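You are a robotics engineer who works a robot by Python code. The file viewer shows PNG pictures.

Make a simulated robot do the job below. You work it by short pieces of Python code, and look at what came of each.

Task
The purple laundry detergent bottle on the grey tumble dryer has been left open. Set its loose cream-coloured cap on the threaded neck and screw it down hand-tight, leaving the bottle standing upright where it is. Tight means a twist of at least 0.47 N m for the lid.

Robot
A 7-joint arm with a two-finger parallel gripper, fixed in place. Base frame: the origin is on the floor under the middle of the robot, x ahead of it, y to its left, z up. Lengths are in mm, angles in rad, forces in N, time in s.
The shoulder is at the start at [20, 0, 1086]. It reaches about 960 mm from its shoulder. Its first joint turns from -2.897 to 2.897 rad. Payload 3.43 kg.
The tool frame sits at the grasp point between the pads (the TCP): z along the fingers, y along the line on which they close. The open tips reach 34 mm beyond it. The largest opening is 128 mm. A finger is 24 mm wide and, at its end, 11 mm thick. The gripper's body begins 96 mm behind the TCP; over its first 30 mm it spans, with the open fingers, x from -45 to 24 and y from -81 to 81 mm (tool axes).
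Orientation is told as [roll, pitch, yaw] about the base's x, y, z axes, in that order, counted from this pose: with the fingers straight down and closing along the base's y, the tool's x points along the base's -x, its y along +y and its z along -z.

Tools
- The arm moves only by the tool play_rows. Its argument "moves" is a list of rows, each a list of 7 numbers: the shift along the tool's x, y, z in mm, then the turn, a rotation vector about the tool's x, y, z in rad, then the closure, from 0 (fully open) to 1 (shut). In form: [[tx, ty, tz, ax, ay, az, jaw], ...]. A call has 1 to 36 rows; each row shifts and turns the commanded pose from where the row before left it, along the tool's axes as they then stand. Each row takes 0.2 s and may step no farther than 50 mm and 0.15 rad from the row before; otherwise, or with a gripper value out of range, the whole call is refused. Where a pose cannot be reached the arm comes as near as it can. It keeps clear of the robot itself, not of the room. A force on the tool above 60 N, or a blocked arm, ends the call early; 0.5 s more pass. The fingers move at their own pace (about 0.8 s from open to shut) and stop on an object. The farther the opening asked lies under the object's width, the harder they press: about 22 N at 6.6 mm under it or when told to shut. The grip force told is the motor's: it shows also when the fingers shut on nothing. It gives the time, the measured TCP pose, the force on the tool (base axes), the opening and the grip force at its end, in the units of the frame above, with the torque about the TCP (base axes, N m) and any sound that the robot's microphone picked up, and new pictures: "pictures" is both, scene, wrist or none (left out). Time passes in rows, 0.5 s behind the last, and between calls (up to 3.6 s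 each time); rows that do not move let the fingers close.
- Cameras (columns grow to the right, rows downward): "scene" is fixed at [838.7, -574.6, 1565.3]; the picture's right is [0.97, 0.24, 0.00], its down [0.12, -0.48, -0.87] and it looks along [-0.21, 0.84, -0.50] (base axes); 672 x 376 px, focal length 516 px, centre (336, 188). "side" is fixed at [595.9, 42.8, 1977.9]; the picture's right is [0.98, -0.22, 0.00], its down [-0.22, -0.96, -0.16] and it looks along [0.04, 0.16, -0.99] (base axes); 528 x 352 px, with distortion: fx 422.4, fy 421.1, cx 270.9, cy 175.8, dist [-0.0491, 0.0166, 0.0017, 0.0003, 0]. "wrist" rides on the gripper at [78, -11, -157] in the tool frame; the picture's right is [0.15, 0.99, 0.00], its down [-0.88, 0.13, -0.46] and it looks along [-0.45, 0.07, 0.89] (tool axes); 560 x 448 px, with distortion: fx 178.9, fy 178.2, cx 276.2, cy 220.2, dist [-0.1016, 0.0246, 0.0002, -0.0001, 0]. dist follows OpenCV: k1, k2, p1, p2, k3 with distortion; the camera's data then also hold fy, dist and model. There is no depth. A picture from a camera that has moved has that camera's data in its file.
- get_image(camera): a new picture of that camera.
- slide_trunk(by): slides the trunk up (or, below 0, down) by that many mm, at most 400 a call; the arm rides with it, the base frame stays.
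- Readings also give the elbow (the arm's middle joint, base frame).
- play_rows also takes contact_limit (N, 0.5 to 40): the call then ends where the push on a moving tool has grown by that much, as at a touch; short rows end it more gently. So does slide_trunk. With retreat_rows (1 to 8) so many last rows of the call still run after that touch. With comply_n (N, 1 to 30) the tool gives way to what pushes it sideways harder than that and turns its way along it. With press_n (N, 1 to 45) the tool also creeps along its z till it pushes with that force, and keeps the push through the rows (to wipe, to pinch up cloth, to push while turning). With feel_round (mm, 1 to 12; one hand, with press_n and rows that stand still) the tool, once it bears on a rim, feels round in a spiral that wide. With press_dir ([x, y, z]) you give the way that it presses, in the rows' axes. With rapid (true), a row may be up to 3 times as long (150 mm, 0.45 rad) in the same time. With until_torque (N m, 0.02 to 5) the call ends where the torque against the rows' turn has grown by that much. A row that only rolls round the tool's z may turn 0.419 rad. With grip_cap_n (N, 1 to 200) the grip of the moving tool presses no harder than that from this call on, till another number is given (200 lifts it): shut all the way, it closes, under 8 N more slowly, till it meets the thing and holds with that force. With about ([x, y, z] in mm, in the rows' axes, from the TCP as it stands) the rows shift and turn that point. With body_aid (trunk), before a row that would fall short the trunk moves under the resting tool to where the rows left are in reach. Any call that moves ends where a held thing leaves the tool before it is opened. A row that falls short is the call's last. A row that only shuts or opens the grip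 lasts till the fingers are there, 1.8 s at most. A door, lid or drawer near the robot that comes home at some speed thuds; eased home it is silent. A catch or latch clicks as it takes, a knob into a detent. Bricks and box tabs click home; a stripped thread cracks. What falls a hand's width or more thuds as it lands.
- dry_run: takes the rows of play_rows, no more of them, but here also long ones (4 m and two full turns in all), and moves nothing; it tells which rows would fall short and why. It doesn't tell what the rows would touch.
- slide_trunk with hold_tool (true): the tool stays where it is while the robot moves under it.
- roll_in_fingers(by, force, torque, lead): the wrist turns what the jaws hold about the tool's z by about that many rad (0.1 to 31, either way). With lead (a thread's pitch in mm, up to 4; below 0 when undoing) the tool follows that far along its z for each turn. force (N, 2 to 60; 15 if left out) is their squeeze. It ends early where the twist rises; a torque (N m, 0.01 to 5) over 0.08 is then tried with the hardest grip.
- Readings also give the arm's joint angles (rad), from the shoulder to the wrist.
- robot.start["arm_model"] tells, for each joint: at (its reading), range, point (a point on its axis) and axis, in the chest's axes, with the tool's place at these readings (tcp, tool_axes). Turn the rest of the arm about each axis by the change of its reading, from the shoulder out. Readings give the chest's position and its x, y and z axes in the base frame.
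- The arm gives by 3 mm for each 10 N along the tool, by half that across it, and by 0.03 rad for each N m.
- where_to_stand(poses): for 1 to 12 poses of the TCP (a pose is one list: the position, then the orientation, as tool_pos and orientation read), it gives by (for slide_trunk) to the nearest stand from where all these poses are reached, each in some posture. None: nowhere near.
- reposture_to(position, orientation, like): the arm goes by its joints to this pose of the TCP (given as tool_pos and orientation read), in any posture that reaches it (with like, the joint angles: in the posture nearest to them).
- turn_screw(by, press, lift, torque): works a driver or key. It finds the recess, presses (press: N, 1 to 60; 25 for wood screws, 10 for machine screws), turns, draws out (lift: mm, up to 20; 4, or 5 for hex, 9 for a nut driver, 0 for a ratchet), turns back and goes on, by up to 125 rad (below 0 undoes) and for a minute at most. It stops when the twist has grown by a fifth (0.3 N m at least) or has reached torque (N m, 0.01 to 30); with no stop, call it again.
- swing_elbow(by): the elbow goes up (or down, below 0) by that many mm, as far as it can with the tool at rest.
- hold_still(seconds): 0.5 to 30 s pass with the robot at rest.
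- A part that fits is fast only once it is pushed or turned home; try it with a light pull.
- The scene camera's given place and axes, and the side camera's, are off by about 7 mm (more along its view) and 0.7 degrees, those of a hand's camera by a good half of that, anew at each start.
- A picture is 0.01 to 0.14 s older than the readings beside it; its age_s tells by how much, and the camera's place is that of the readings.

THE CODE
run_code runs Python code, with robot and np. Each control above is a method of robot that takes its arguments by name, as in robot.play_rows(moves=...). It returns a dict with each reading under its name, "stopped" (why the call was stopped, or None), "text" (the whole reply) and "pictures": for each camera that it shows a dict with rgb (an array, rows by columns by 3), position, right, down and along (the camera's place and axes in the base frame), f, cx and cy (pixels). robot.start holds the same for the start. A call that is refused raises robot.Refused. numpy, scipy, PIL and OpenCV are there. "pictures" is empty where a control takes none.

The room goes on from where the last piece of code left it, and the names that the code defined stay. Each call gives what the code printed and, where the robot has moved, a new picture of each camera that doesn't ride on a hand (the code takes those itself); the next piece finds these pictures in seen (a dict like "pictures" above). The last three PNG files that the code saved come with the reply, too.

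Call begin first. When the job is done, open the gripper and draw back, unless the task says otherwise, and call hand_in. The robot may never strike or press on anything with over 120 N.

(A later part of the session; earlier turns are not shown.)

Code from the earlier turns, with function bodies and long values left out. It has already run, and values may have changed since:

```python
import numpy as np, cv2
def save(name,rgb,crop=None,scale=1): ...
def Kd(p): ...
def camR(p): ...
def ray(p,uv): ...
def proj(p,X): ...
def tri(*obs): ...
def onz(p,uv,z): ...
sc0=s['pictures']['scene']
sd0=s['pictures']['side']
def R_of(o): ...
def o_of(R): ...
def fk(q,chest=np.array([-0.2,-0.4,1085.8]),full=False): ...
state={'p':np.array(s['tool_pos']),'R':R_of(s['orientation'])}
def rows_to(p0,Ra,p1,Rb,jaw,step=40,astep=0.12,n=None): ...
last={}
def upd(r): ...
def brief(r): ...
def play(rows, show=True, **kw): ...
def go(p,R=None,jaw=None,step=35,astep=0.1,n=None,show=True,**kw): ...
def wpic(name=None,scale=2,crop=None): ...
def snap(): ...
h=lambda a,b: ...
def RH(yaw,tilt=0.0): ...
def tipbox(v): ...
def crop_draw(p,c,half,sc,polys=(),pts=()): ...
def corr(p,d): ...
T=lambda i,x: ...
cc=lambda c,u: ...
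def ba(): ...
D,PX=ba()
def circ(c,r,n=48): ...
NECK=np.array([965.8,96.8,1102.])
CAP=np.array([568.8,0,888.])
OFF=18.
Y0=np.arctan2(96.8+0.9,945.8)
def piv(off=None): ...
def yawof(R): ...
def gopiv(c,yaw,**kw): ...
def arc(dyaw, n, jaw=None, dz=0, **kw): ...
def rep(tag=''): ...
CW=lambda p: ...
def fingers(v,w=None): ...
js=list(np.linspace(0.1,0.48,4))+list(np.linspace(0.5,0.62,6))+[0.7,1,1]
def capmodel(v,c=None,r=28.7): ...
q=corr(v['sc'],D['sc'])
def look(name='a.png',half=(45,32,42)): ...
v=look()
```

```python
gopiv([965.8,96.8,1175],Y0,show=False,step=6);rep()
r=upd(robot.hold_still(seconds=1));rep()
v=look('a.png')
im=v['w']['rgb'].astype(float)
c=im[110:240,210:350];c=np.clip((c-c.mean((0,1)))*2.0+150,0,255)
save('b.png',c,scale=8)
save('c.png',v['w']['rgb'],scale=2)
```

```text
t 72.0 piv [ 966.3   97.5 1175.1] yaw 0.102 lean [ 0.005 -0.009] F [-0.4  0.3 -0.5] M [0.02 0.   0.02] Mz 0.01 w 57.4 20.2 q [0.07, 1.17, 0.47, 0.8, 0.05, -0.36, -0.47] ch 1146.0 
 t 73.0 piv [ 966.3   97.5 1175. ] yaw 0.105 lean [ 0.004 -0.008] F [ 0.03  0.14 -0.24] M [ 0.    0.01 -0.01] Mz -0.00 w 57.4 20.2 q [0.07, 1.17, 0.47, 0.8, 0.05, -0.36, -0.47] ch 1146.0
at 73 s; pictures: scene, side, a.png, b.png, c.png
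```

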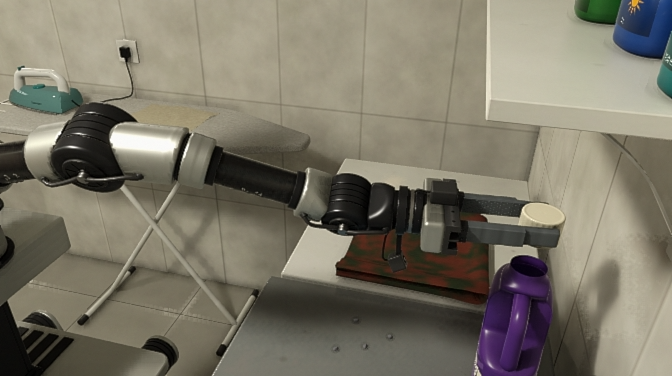

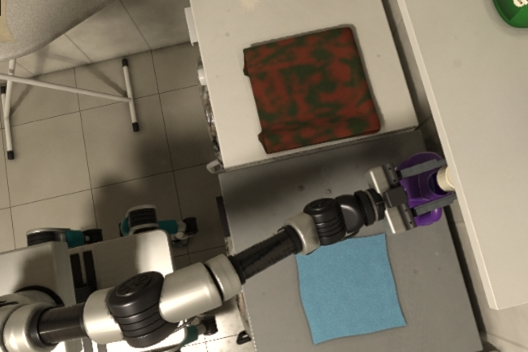

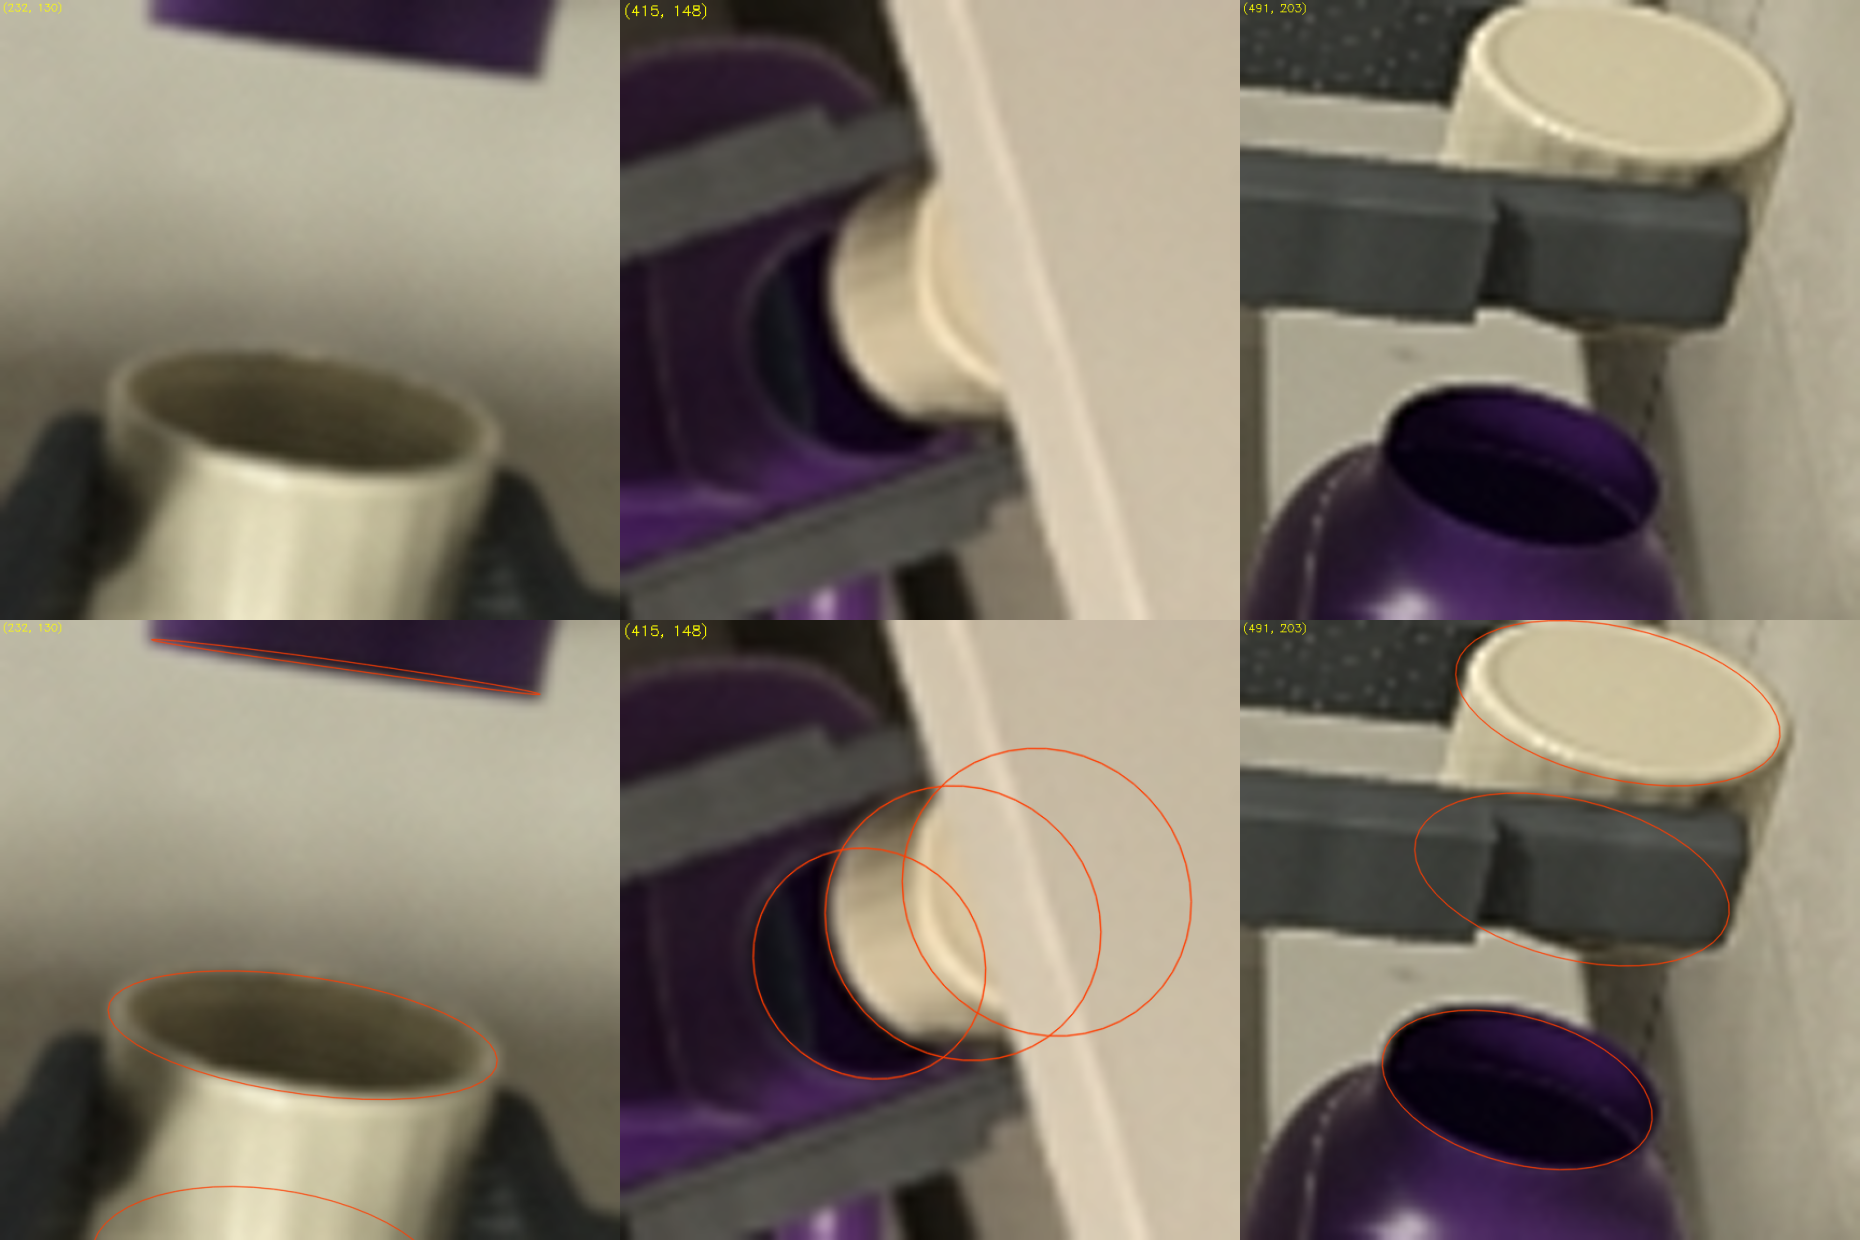

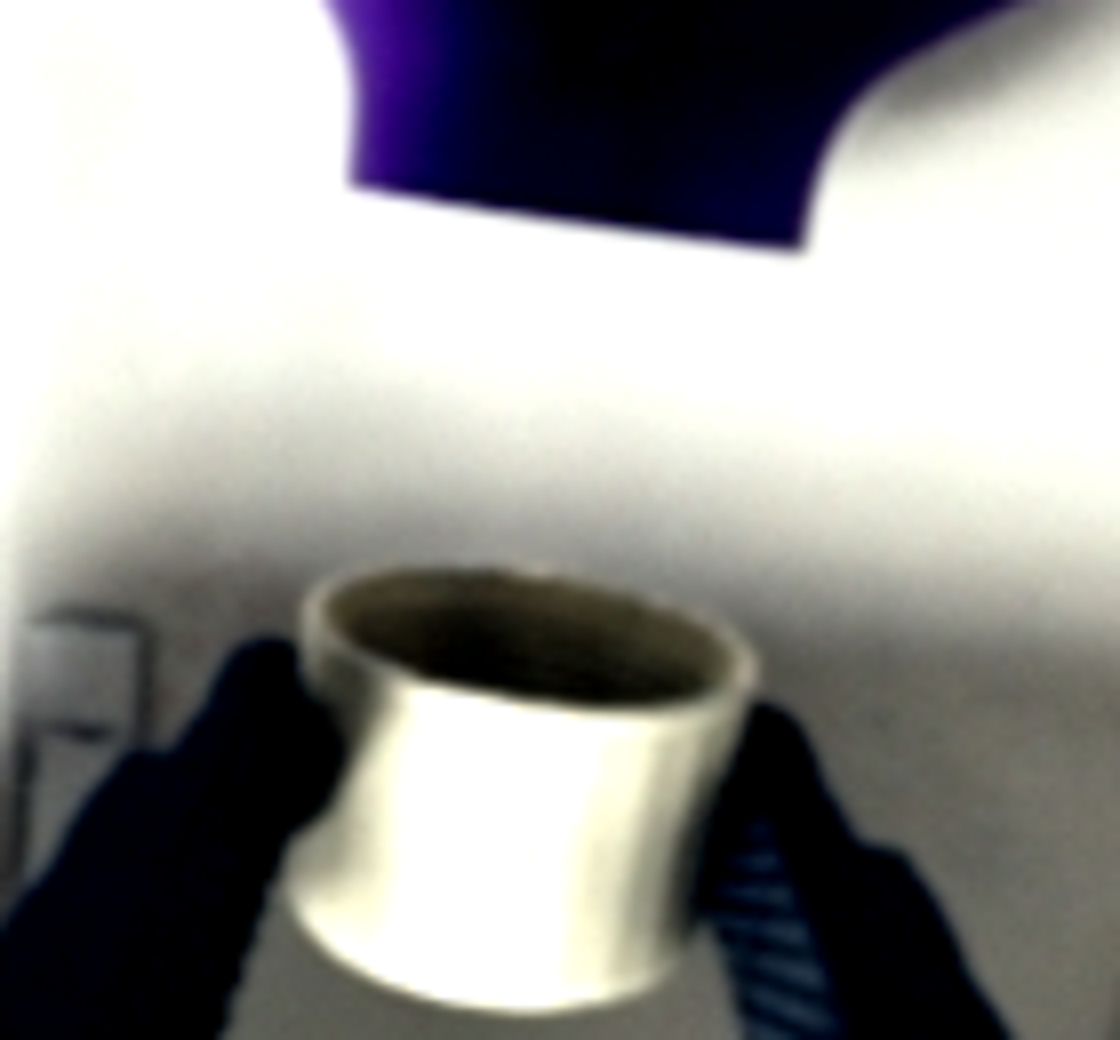

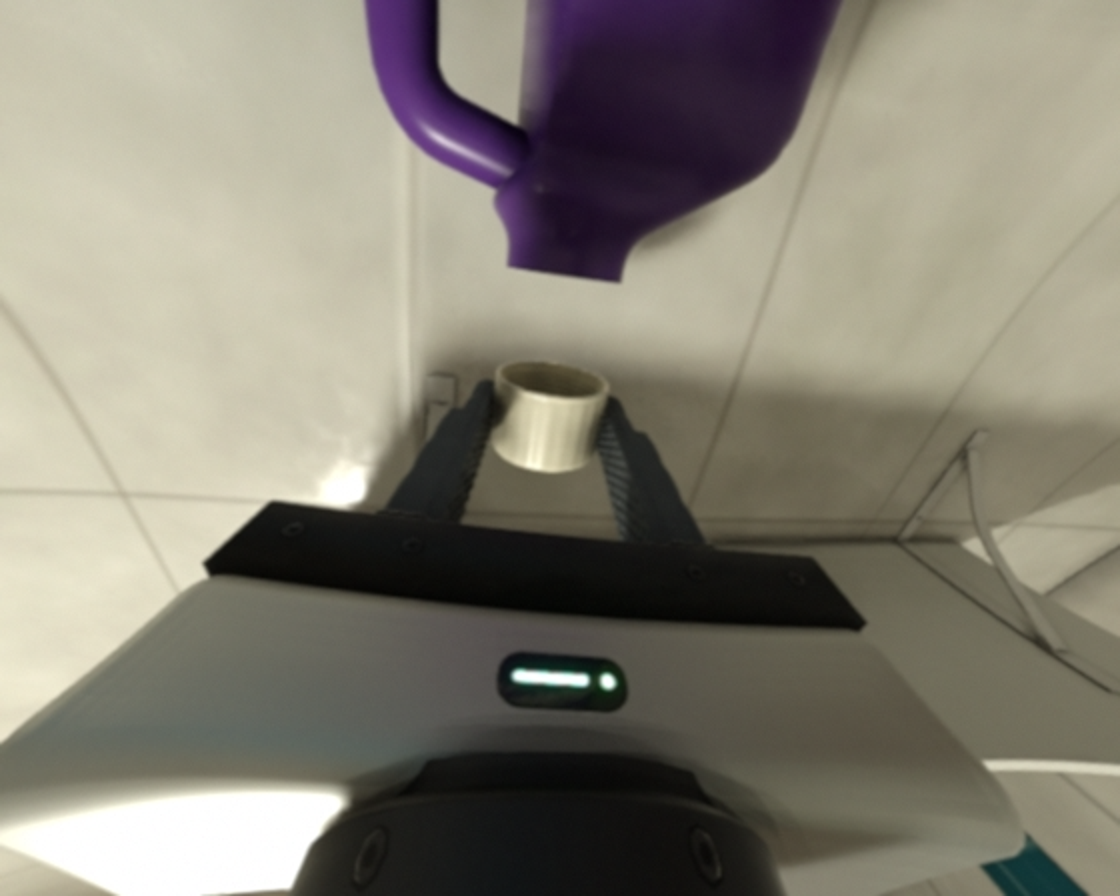

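```python
def servo(c,yaw,it=3,tol=0.4,**kw):
    # correct the command till the measured pivot is at c
    for i in range(it):
        e=np.array(c)-piv()
        if np.abs(e).max()<tol: break
        R=RH(yaw);cur=state['p']+state['R']@np.array([0,0,OFF])
        gopiv(cur+0.8*e,yaw,show=False,n=2,**kw)
def wrench(n=5):
    Fs=[];Ms=[]
    for i in range(n):
        r=upd(robot.hold_still(seconds=0.5));Fs.append(r.get('mean force',r['ft_force']));Ms.append(r['torque'])
    F=np.mean(Fs,0);M=np.mean(Ms,0);R=R_of(last['orientation'])
    Mc=M-np.cross((R@np.array([23,0,OFF]))/1000,F)   # about the middle of the cap's rim
    at=np.array([-Mc[1],Mc[0]])/F[2]*1000 if abs(F[2])>1.5 else None
    print('  F',F.round(2),'Mc',Mc.round(3),'contact at',None if at is None else at.round(0),'piv',piv().round(1));return F,Mc
def down(d,lim=4,step=1.0):
    n=int(np.ceil(abs(d)/step));cur=state['p'].copy()
    return go(cur-[0,0,d],n=n,show=False,contact_limit=lim)
gopiv([964.3,96.5,1163],Y0,show=False,step=4);rep()
servo([964.3,96.8,1163],Y0);rep()
down(16,5);rep()
wrench()
```

```text
t 74.1 piv [ 964.5   96.6 1163.1] yaw 0.102 lean [ 0.005 -0.007] F [ 1.   1.  -0.6] M [-0.02  0.03  0.01] Mz -0.01 w 57.4 20.7 q [0.09, 1.2, 0.52, 0.81, 0.03, -0.39, -0.5] ch 1148.6 
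 t 74.1 piv [ 964.5   96.6 1163.1] yaw 0.102 lean [ 0.005 -0.007] F [ 1.   1.  -0.6] M [-0.02  0.03  0.01] Mz -0.01 w 57.4 20.7 q [0.09, 1.2, 0.52, 0.81, 0.03, -0.39, -0.5] ch 1148.6 
 t 77.2 piv [ 963.7   98.3 1155.5] yaw 0.101 lean [-0.005 -0.004] F [0.2 0.2 2.6] M [-0.01 -0.01  0.  ] Mz -0.00 w 57.4 20.8 q [0.09, 1.21, 0.52, 0.82, 0.01, -0.41, -0.49] ch 1148.4 ["stopped in row 13: the force on the tool changed by as much as was asked; the commanded pose now lies on the row's line, as far along as the tool got"]
  F [0.24 0.2  2.42] Mc [-0.075 -0.033  0.007] contact at [ 14. -31.] piv [ 963.4   98.4 1155.4]
at 80 s; pictures: scene, side
```

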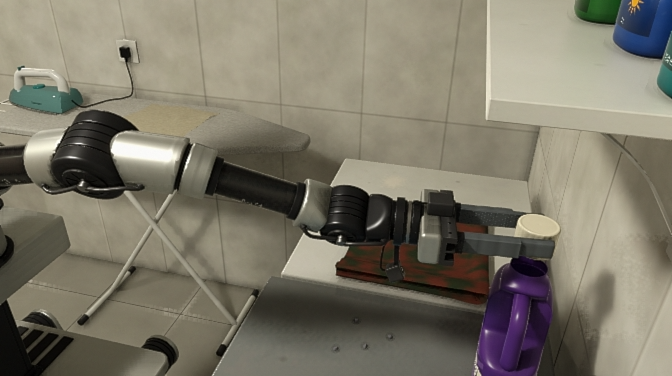

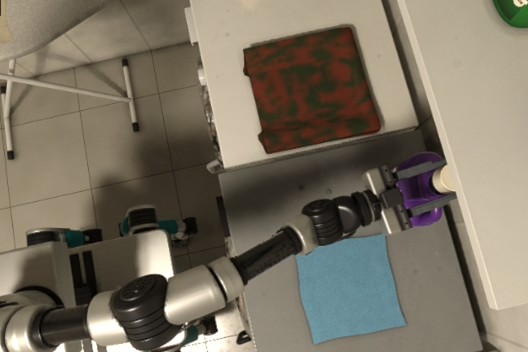

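```python
go(state['p']+[0,0,5],RH(Y0),n=3,show=False);rep()
servo([964.6,96.3,1160],Y0);rep()
down(14,5);rep()
wrench()
```

```text
t 81.0 piv [ 964.4   97.7 1160.4] yaw 0.105 lean [ 0.005 -0.001] F [ 0.7  0.6 -0.1] M [-0.03 -0.01  0.03] Mz 0.02 w 57.4 20.3 q [0.09, 1.19, 0.52, 0.82, 0.03, -0.4, -0.5] ch 1148.5 
 t 82.6 piv [ 963.7   98.3 1160.9] yaw 0.103 lean [ 0.004 -0.001] F [1.4 0.4 0.8] M [ 0.05 -0.01 -0.01] Mz -0.01 w 57.4 20.1 q [0.09, 1.19, 0.52, 0.82, 0.03, -0.39, -0.5] ch 1148.5 
 t 85.6 piv [ 965.2   97.2 1155.8] yaw 0.110 lean [0.001 0.006] F [ 0.3 -0.3  1. ] M [ 0.   -0.01 -0.02] Mz -0.01 w 57.4 20.7 q [0.1, 1.21, 0.52, 0.82, -0.01, -0.4, -0.48] ch 1148.4 ["stopped in row 12: the force on the tool changed by as much as was asked; the commanded pose now lies on the row's line, as far along as the tool got"]
  F [-0.2   0.03  1.01] Mc [-0.021  0.017 -0.007] contact at None piv [ 965.5   95.7 1154.5]
at 88 s; pictures: scene, side
```

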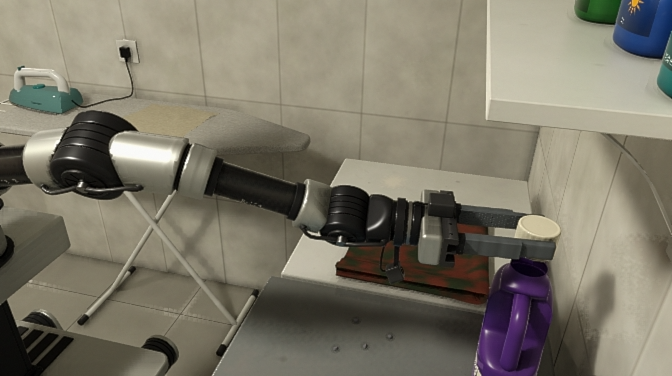

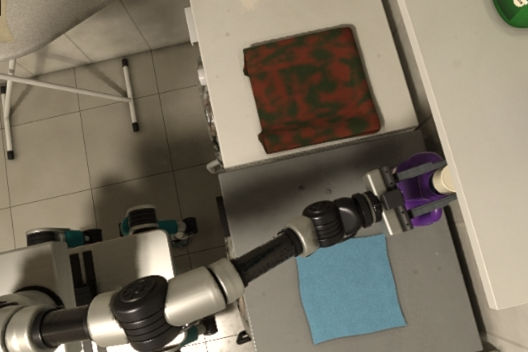

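```python
print(state['p']+state['R']@np.array([0,0,OFF]))
down(10,6);rep()
wrench()
v=look()
```

```text
[ 965.19118549   97.17590926 1155.7644404 ]
 t 90.3 piv [ 964.4   96.5 1145.3] yaw 0.113 lean [ 0.014 -0.001] F [-1.3 -1.2  0.2] M [ 0.    0.01 -0.03] Mz -0.01 w 57.4 20.4 q [0.1, 1.22, 0.53, 0.82, -0.01, -0.39, -0.48] ch 1148.5 
  F [-1.4  -0.92 -0.04] Mc [ 0.011  0.005 -0.003] contact at None piv [ 964.9   96.4 1145.2]
at 93 s; pictures: scene, side, a.png
```

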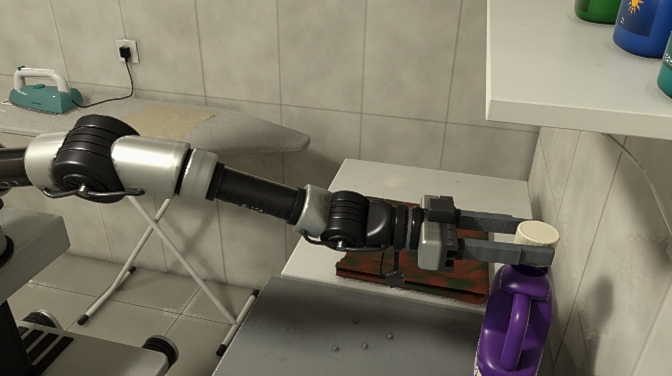

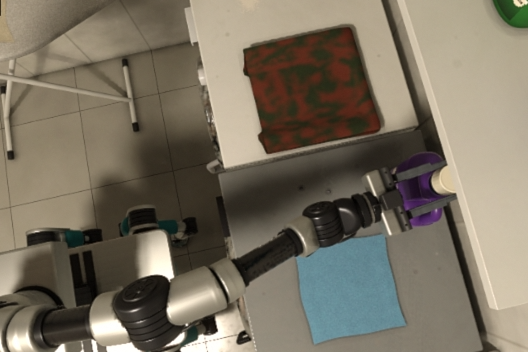

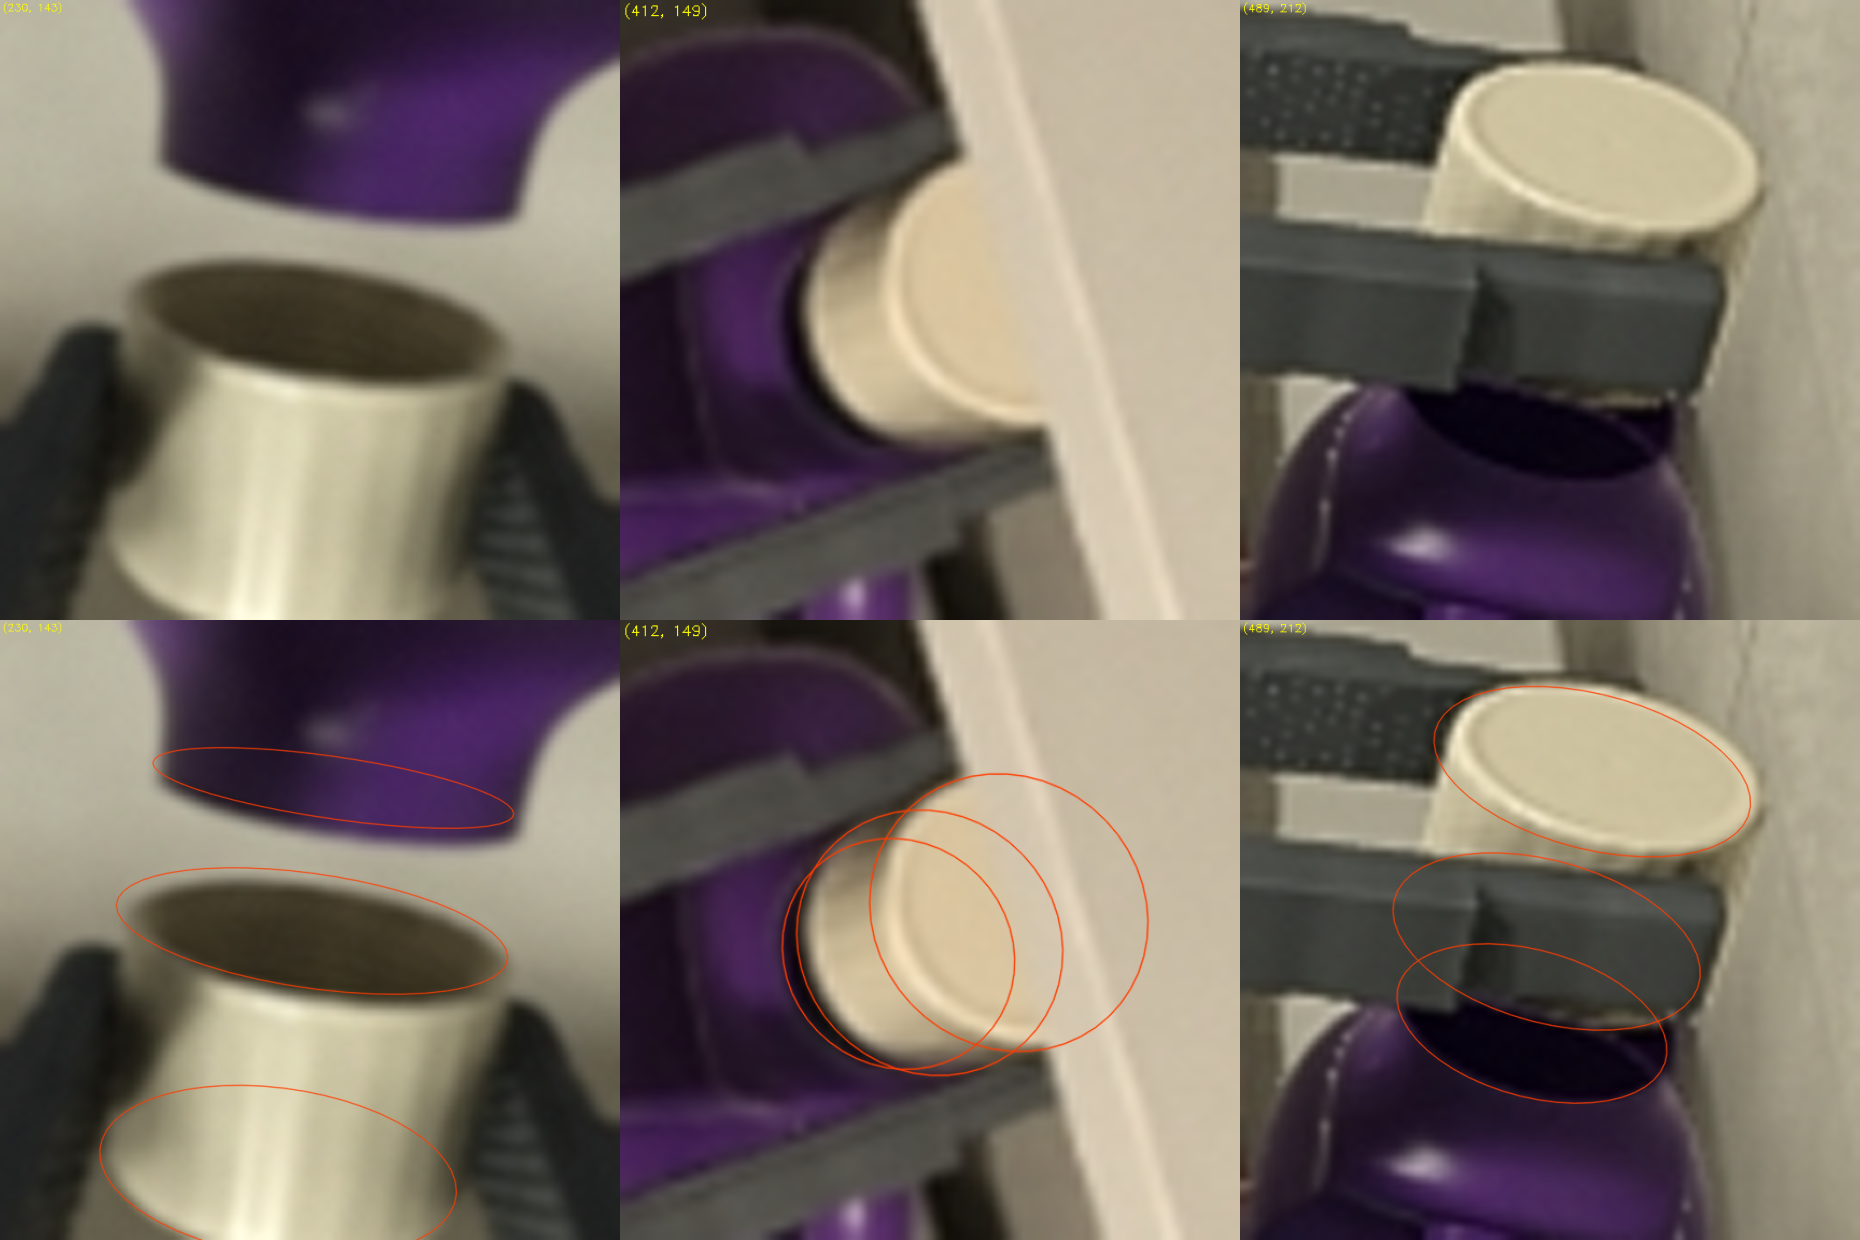

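```python
cur=state['p']+state['R']@np.array([0,0,OFF]);print(cur)
gopiv([964.3,96.6,1144],Y0+0.005,n=3,show=False,contact_limit=6);rep()
down(25,5);rep()
wrench()
v=look()
```

```text
[ 965.19118549   97.17590926 1145.7644404 ]
 t 93.9 piv [ 963.3   95.1 1143.7] yaw 0.106 lean [ 0.004 -0.003] F [-0.2  0.  -0.5] M [-0.02 -0.01  0.02] Mz 0.02 w 57.4 20.3 q [0.1, 1.22, 0.52, 0.83, -0.01, -0.42, -0.48] ch 1148.5 
 t 99.7 piv [ 963.5   97.1 1123.1] yaw 0.102 lean [ 0.003 -0.003] F [-1.9 -0.1  2.1] M [-0.03  0.01 -0.03] Mz -0.03 w 57.4 20.4 q [0.1, 1.25, 0.52, 0.82, -0.04, -0.45, -0.46] ch 1148.4 ["stopped in row 25: the force on the tool changed by as much as was asked; the commanded pose now lies on the row's line, as far along as the tool got"]
  F [-2.1  -0.72  2.56] Mc [-0.01  -0.029  0.003] contact at [11. -4.] piv [ 963.4   97.2 1123.1]
at 102 s; pictures: scene, side, a.png
```

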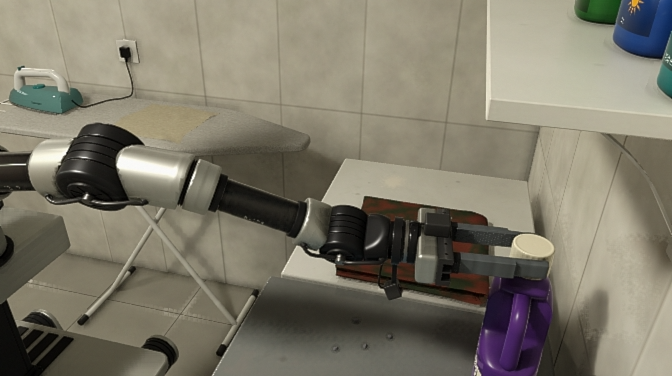

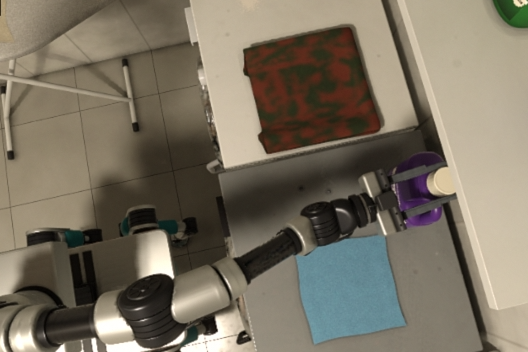

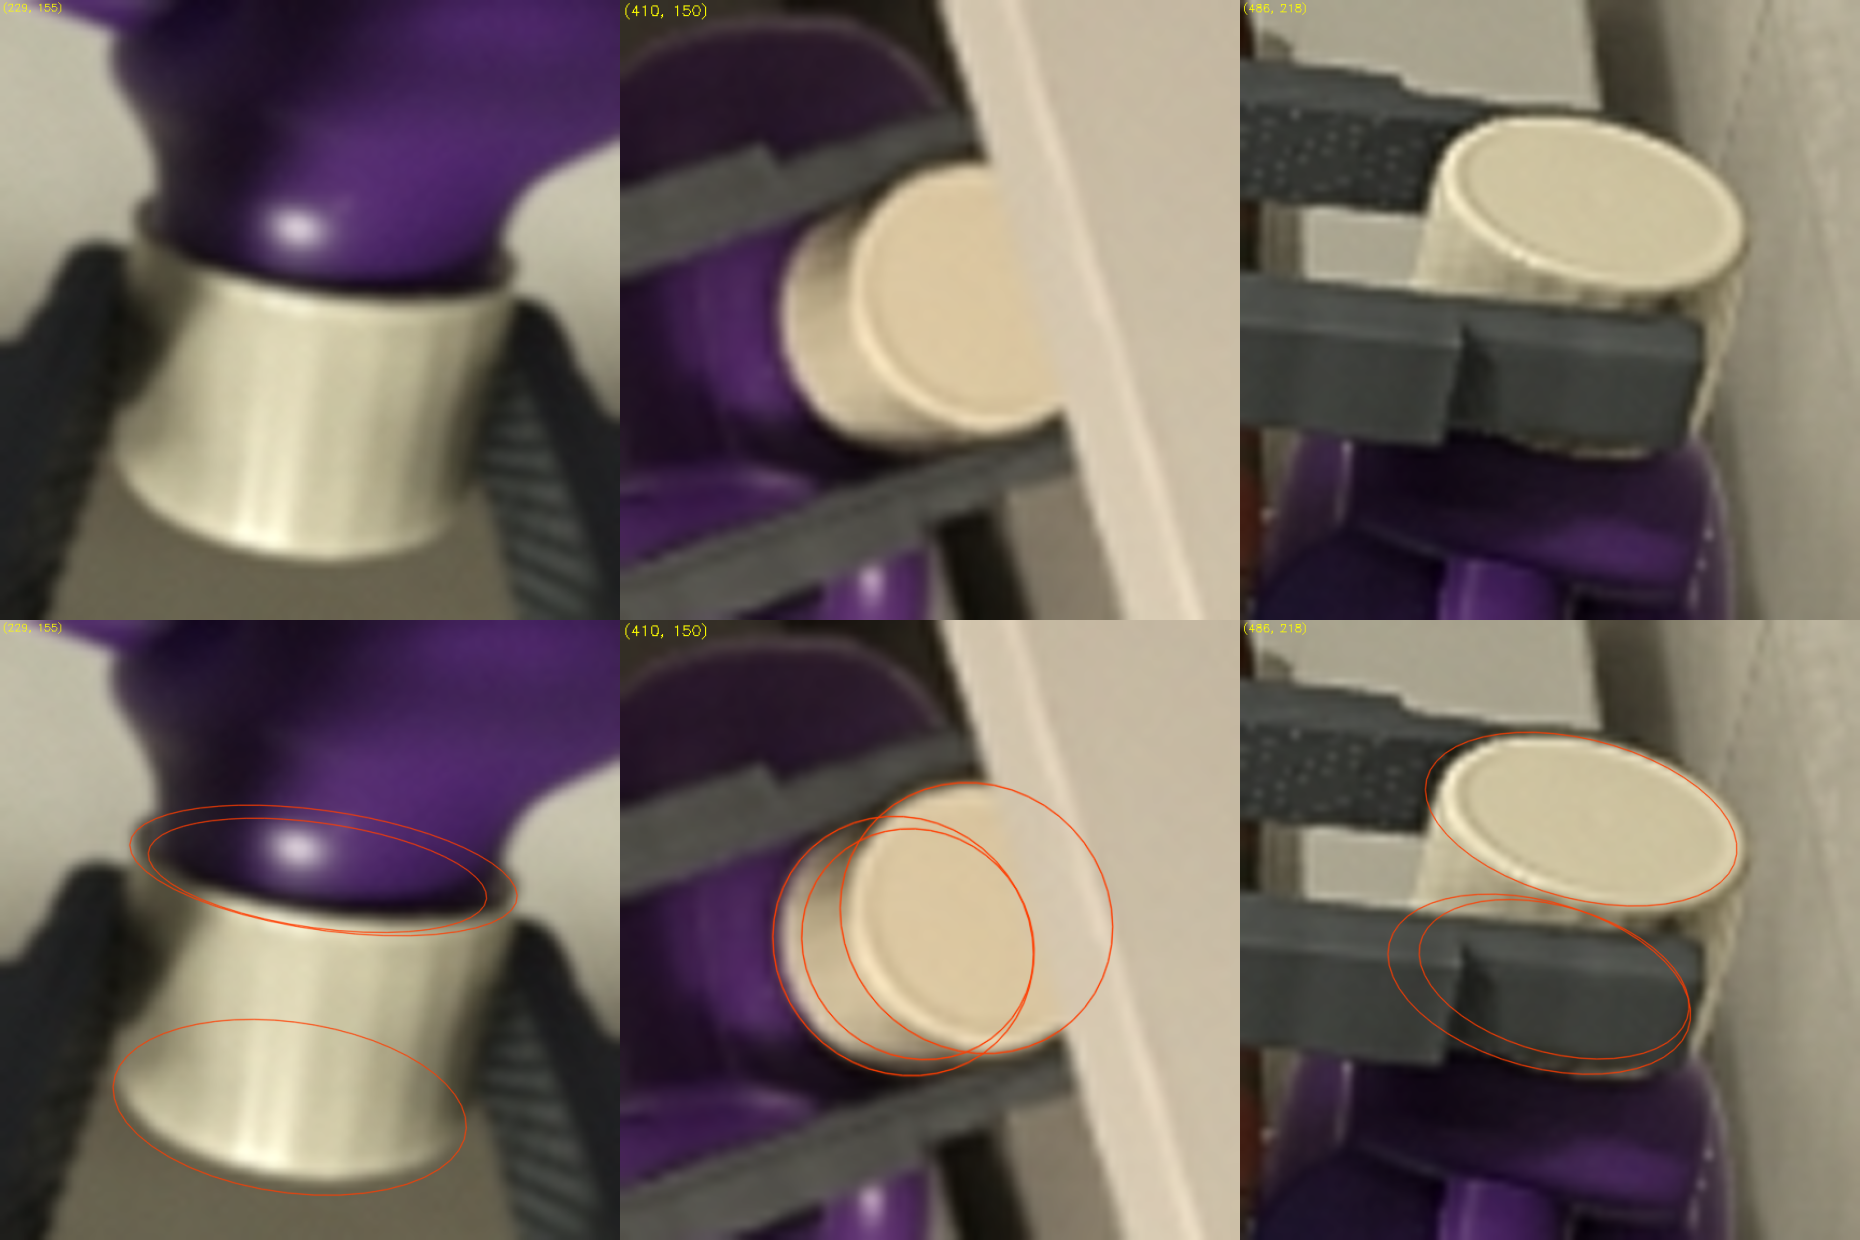

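```python
OFF=20.
print(piv())
C=np.array([965.0,96.8]);ZC=1123.1
gopiv([*C,ZC-4],Y0,n=4,show=False,contact_limit=10);rep()
wrench(3)
for i in range(3):
    arc(-0.1,5,until_torque=0.3);rep()
wrench(3)
v=look()
```

```text
[ 965.38979589   97.39620602 1123.05595853]
 t 103.2 piv [ 965.2   97.3 1123.1] yaw 0.102 lean [-0.001 -0.004] F [1.  1.  6.5] M [-0.03  0.01  0.03] Mz 0.01 w 57.4 20.4 q [0.1, 1.26, 0.52, 0.82, -0.04, -0.45, -0.46] ch 1148.5 
  F [1.01 1.04 7.45] Mc [-0.03   0.142 -0.029] contact at [-19.  -4.] piv [ 965.1   97.4 1123. ]
 t 106.1 piv [ 965.7   95.1 1122.2] yaw 0.006 lean [-0.002 -0.002] F [ 0.8 -0.6  7. ] M [ 0.08 -0.13  0.02] Mz 0.03 w 57.4 20.3 q [0.03, 1.25, 0.44, 0.8, 0.22, -0.51, -0.62] ch 1147.5 
 t 107.5 piv [ 964.9   96.8 1121.9] yaw -0.089 lean [ 0.    -0.001] F [-3.3 -0.8  5.7] M [ 0.09 -0.07  0.08] Mz 0.10 w 57.4 20.2 q [-0.04, 1.27, 0.4, 0.75, 0.45, -0.56, -0.78] ch 1147.5 
 t 108.8 piv [ 965.7   95.5 1122.6] yaw -0.195 lean [-0.001 -0.   ] F [1.9 0.2 7.8] M [ 0.12 -0.17  0.05] Mz 0.04 w 57.4 20.8 q [-0.09, 1.31, 0.39, 0.65, 0.65, -0.63, -0.96] ch 1147.5 
  F [ 0.59 -0.49  7.1 ] Mc [ 0.125 -0.007  0.047] contact at [ 1. 18.] piv [ 965.7   95.5 1122.6]
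at 110 s; pictures: scene, side, a.png
```

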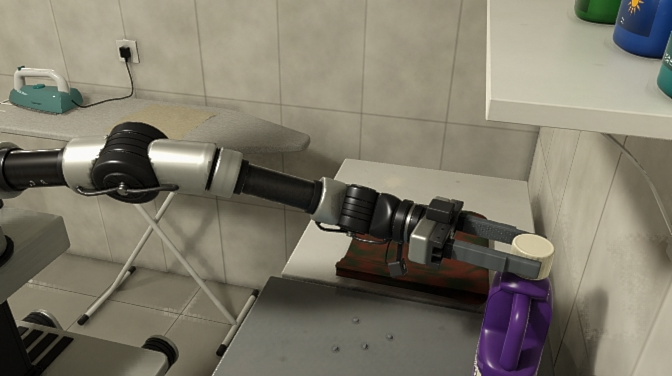

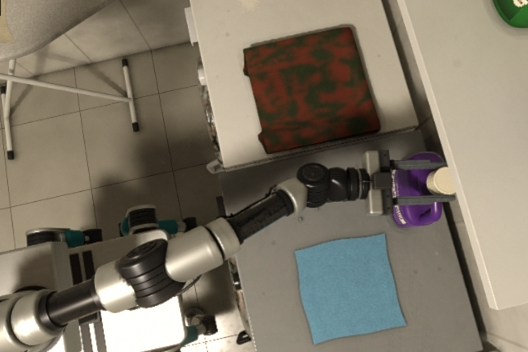

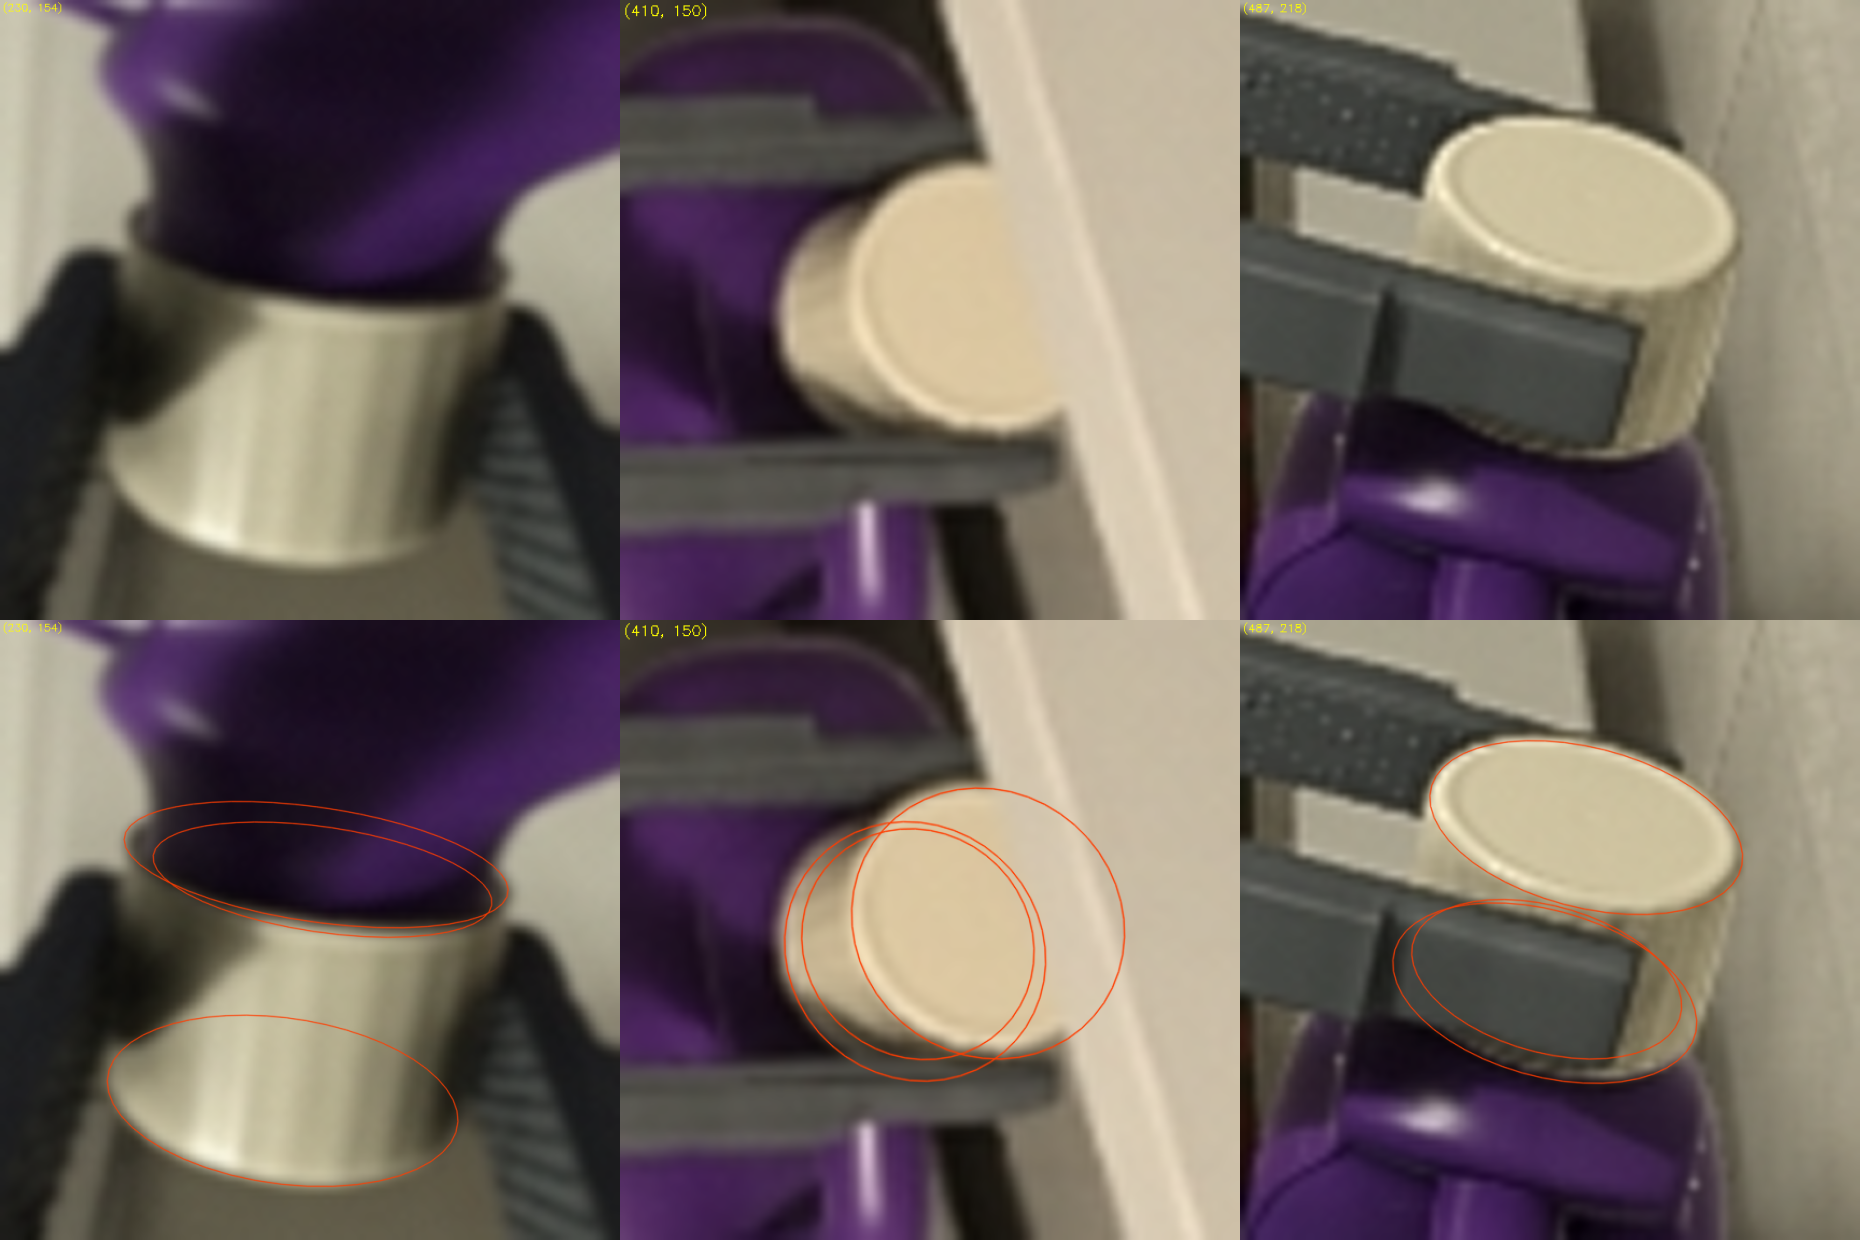

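```python
def track(ref,cur,box,m=10):
    x0,y0,x1,y1=box
    g=lambda im:cv2.resize(cv2.cvtColor(np.asarray(im,np.uint8),cv2.COLOR_RGB2GRAY).astype(np.float32),None,fx=4,fy=4,interpolation=cv2.INTER_CUBIC)
    t=g(ref[y0:y1,x0:x1]);ya=max(y0-m,0);s_=g(cur[ya:y1+m,x0-m:x1+m])
    r=cv2.matchTemplate(s_,t,cv2.TM_CCOEFF_NORMED);_,mx,_,l=cv2.minMaxLoc(r)
    return (l[0]/4-m,l[1]/4-(y0-ya),round(mx,2))
def bottle():
    sc=robot.get_image(camera='scene')['pictures']['scene']['rgb'];sd=robot.get_image(camera='side')['pictures']['side']['rgb']
    print('   bottle px: scene handle',track(sc0['rgb'],sc,(492,320,535,368)),'side handle end',track(sd0['rgb'],sd,(400,212,440,232)),'side far end',track(sd0['rgb'],sd,(408,146,436,160)))
YA,YB=Y0+0.27,Y0-0.30
total=0.3
JO=0.42
def sync_arc(yaw,z,n,**kw):
    # go to this yaw and height, on an arc round C, from the commanded pose
    y0=yawof(state['R']);c0=state['p']+state['R']@np.array([0,0,OFF]);c1=np.array([*C,z])
    p,R=state['p'],state['R'];rows=[]
    for i in range(1,n+1):
        f=i/n;Rn=RH(y0+(yaw-y0)*f);c=c0+(c1-c0)*min(1,3*f);pn=c-Rn@np.array([0,0,OFF])
        rows+=rows_to(p,R,pn,Rn,state['jaw'],n=1);p,R=pn,Rn
    return play(rows,show=False,**kw)
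def setjaw(js):
    state['jaw']=js[-1];return play([[0,0,0,0,0,0,float(j)] for j in js],show=False)
def regrip(z,yaw=None):
    sync_arc(yawof(state['R']),piv()[2],3)
    setjaw([JO]);
    sync_arc(YA if yaw is None else yaw,z,14)
    play([[0,0,0,0,0,0,JO]]*3,show=False);rep(' back')
    setjaw([0.5,0.53,0.56,0.6,1]);rep(' grip')
def stroke(z,press=4,ut=0.3,parts=2):
    global total
    y_a=yawof(R_of(last['orientation']))
    sync_arc(yawof(state['R']),z-press,3)
    ys=np.linspace(yawof(state['R']),YB,parts+1)[1:]
    for y in ys:
        r=sync_arc(y,z-press,12,until_torque=ut);rep(' turn')
        if r['stopped']: break
    total+=y_a-yawof(R_of(last['orientation']));print('total',round(total,2))
    return r['stopped']
bottle()
for k in range(2):
    regrip(1121);st=stroke(1121);bottle()
    if st: break
v=look()
```

```text
bottle px: scene handle (0.0, -0.75, 0.99) side handle end (-0.25, -0.25, 1.0) side far end (-0.5, -0.25, 0.87)
 back t 115.6 piv [ 964.6   97.1 1117.6] yaw 0.375 lean [ 0.008 -0.002] F [-0.24  0.11 -0.03] M [ 0.    0.   -0.02] Mz -0.02 w 74.1 0.1 q [0.27, 1.4, 0.92, 0.68, -1.33, -0.26, 0.39] ch 1147.6 
 grip t 117.6 piv [ 964.5   97.3 1117.7] yaw 0.375 lean [ 0.007 -0.001] F [0.05 0.09 0.14] M [ 0.02 -0.01  0.  ] Mz -0.02 w 56.6 20.7 q [0.27, 1.4, 0.92, 0.68, -1.33, -0.26, 0.39] ch 1147.6 
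 turn t 121.1 piv [ 964.1   95.9 1119.4] yaw 0.093 lean [0. 0.] F [2.3 0.7 4.3] M [ 0.05 -0.06  0.08] Mz 0.07 w 56.6 19.8 q [0.11, 1.26, 0.56, 0.83, -0.03, -0.46, -0.51] ch 1147.6 
 turn t 124.0 piv [ 963.7   96.3 1118.8] yaw -0.196 lean [ 0.002 -0.001] F [ 0.6 -0.7  3.9] M [ 0.09 -0.07  0.03] Mz 0.04 w 56.6 20.7 q [-0.08, 1.32, 0.45, 0.65, 0.62, -0.64, -0.98] ch 1147.6 
total 0.87
   bottle px: scene handle (-0.75, -0.25, 0.99) side handle end (-0.25, 0.0, 0.99) side far end (-0.25, 0.0, 0.85)
 back t 129.3 piv [ 963.6   95.9 1119.5] yaw 0.372 lean [ 0.004 -0.004] F [-0.09  0.1  -0.17] M [-0.04 -0.03  0.01] Mz 0.01 w 74.4 0.1 q [0.29, 1.45, 1.04, 0.68, -1.4, -0.23, 0.32] ch 1155.0 
 grip t 130.9 piv [ 965.3   95.5 1120.3] yaw 0.368 lean [ 0.003 -0.004] F [ 0.18 -0.87  0.02] M [ 0.04 -0.07 -0.02] Mz 0.04 w 56.0 22.1 q [0.29, 1.45, 1.04, 0.68, -1.38, -0.23, 0.3] ch 1155.0 
 turn t 134.5 piv [ 964.4   96.6 1119.1] yaw 0.086 lean [ 0.001 -0.005] F [ 0.8 -2.3  3.9] M [-0.01 -0.09  0.01] Mz 0.06 w 56.0 21.8 q [0.14, 1.29, 0.68, 0.83, -0.02, -0.47, -0.62] ch 1151.4 
 turn t 137.2 piv [ 962.6   96.2 1119.9] yaw -0.193 lean [ 0.    -0.006] F [ 0.2 -1.7  4.4] M [ 0.12 -0.2  -0.01] Mz 0.02 w 56.0 21.1 q [-0.04, 1.34, 0.58, 0.66, 0.54, -0.67, -1.03] ch 1151.3 
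total 1.43
   bottle px: scene handle (-5.5, -3.25, 0.95) side handle end (-3.0, -1.25, 0.96) side far end (-0.5, -0.5, 0.83)
at 137 s; pictures: scene, side, a.png
```

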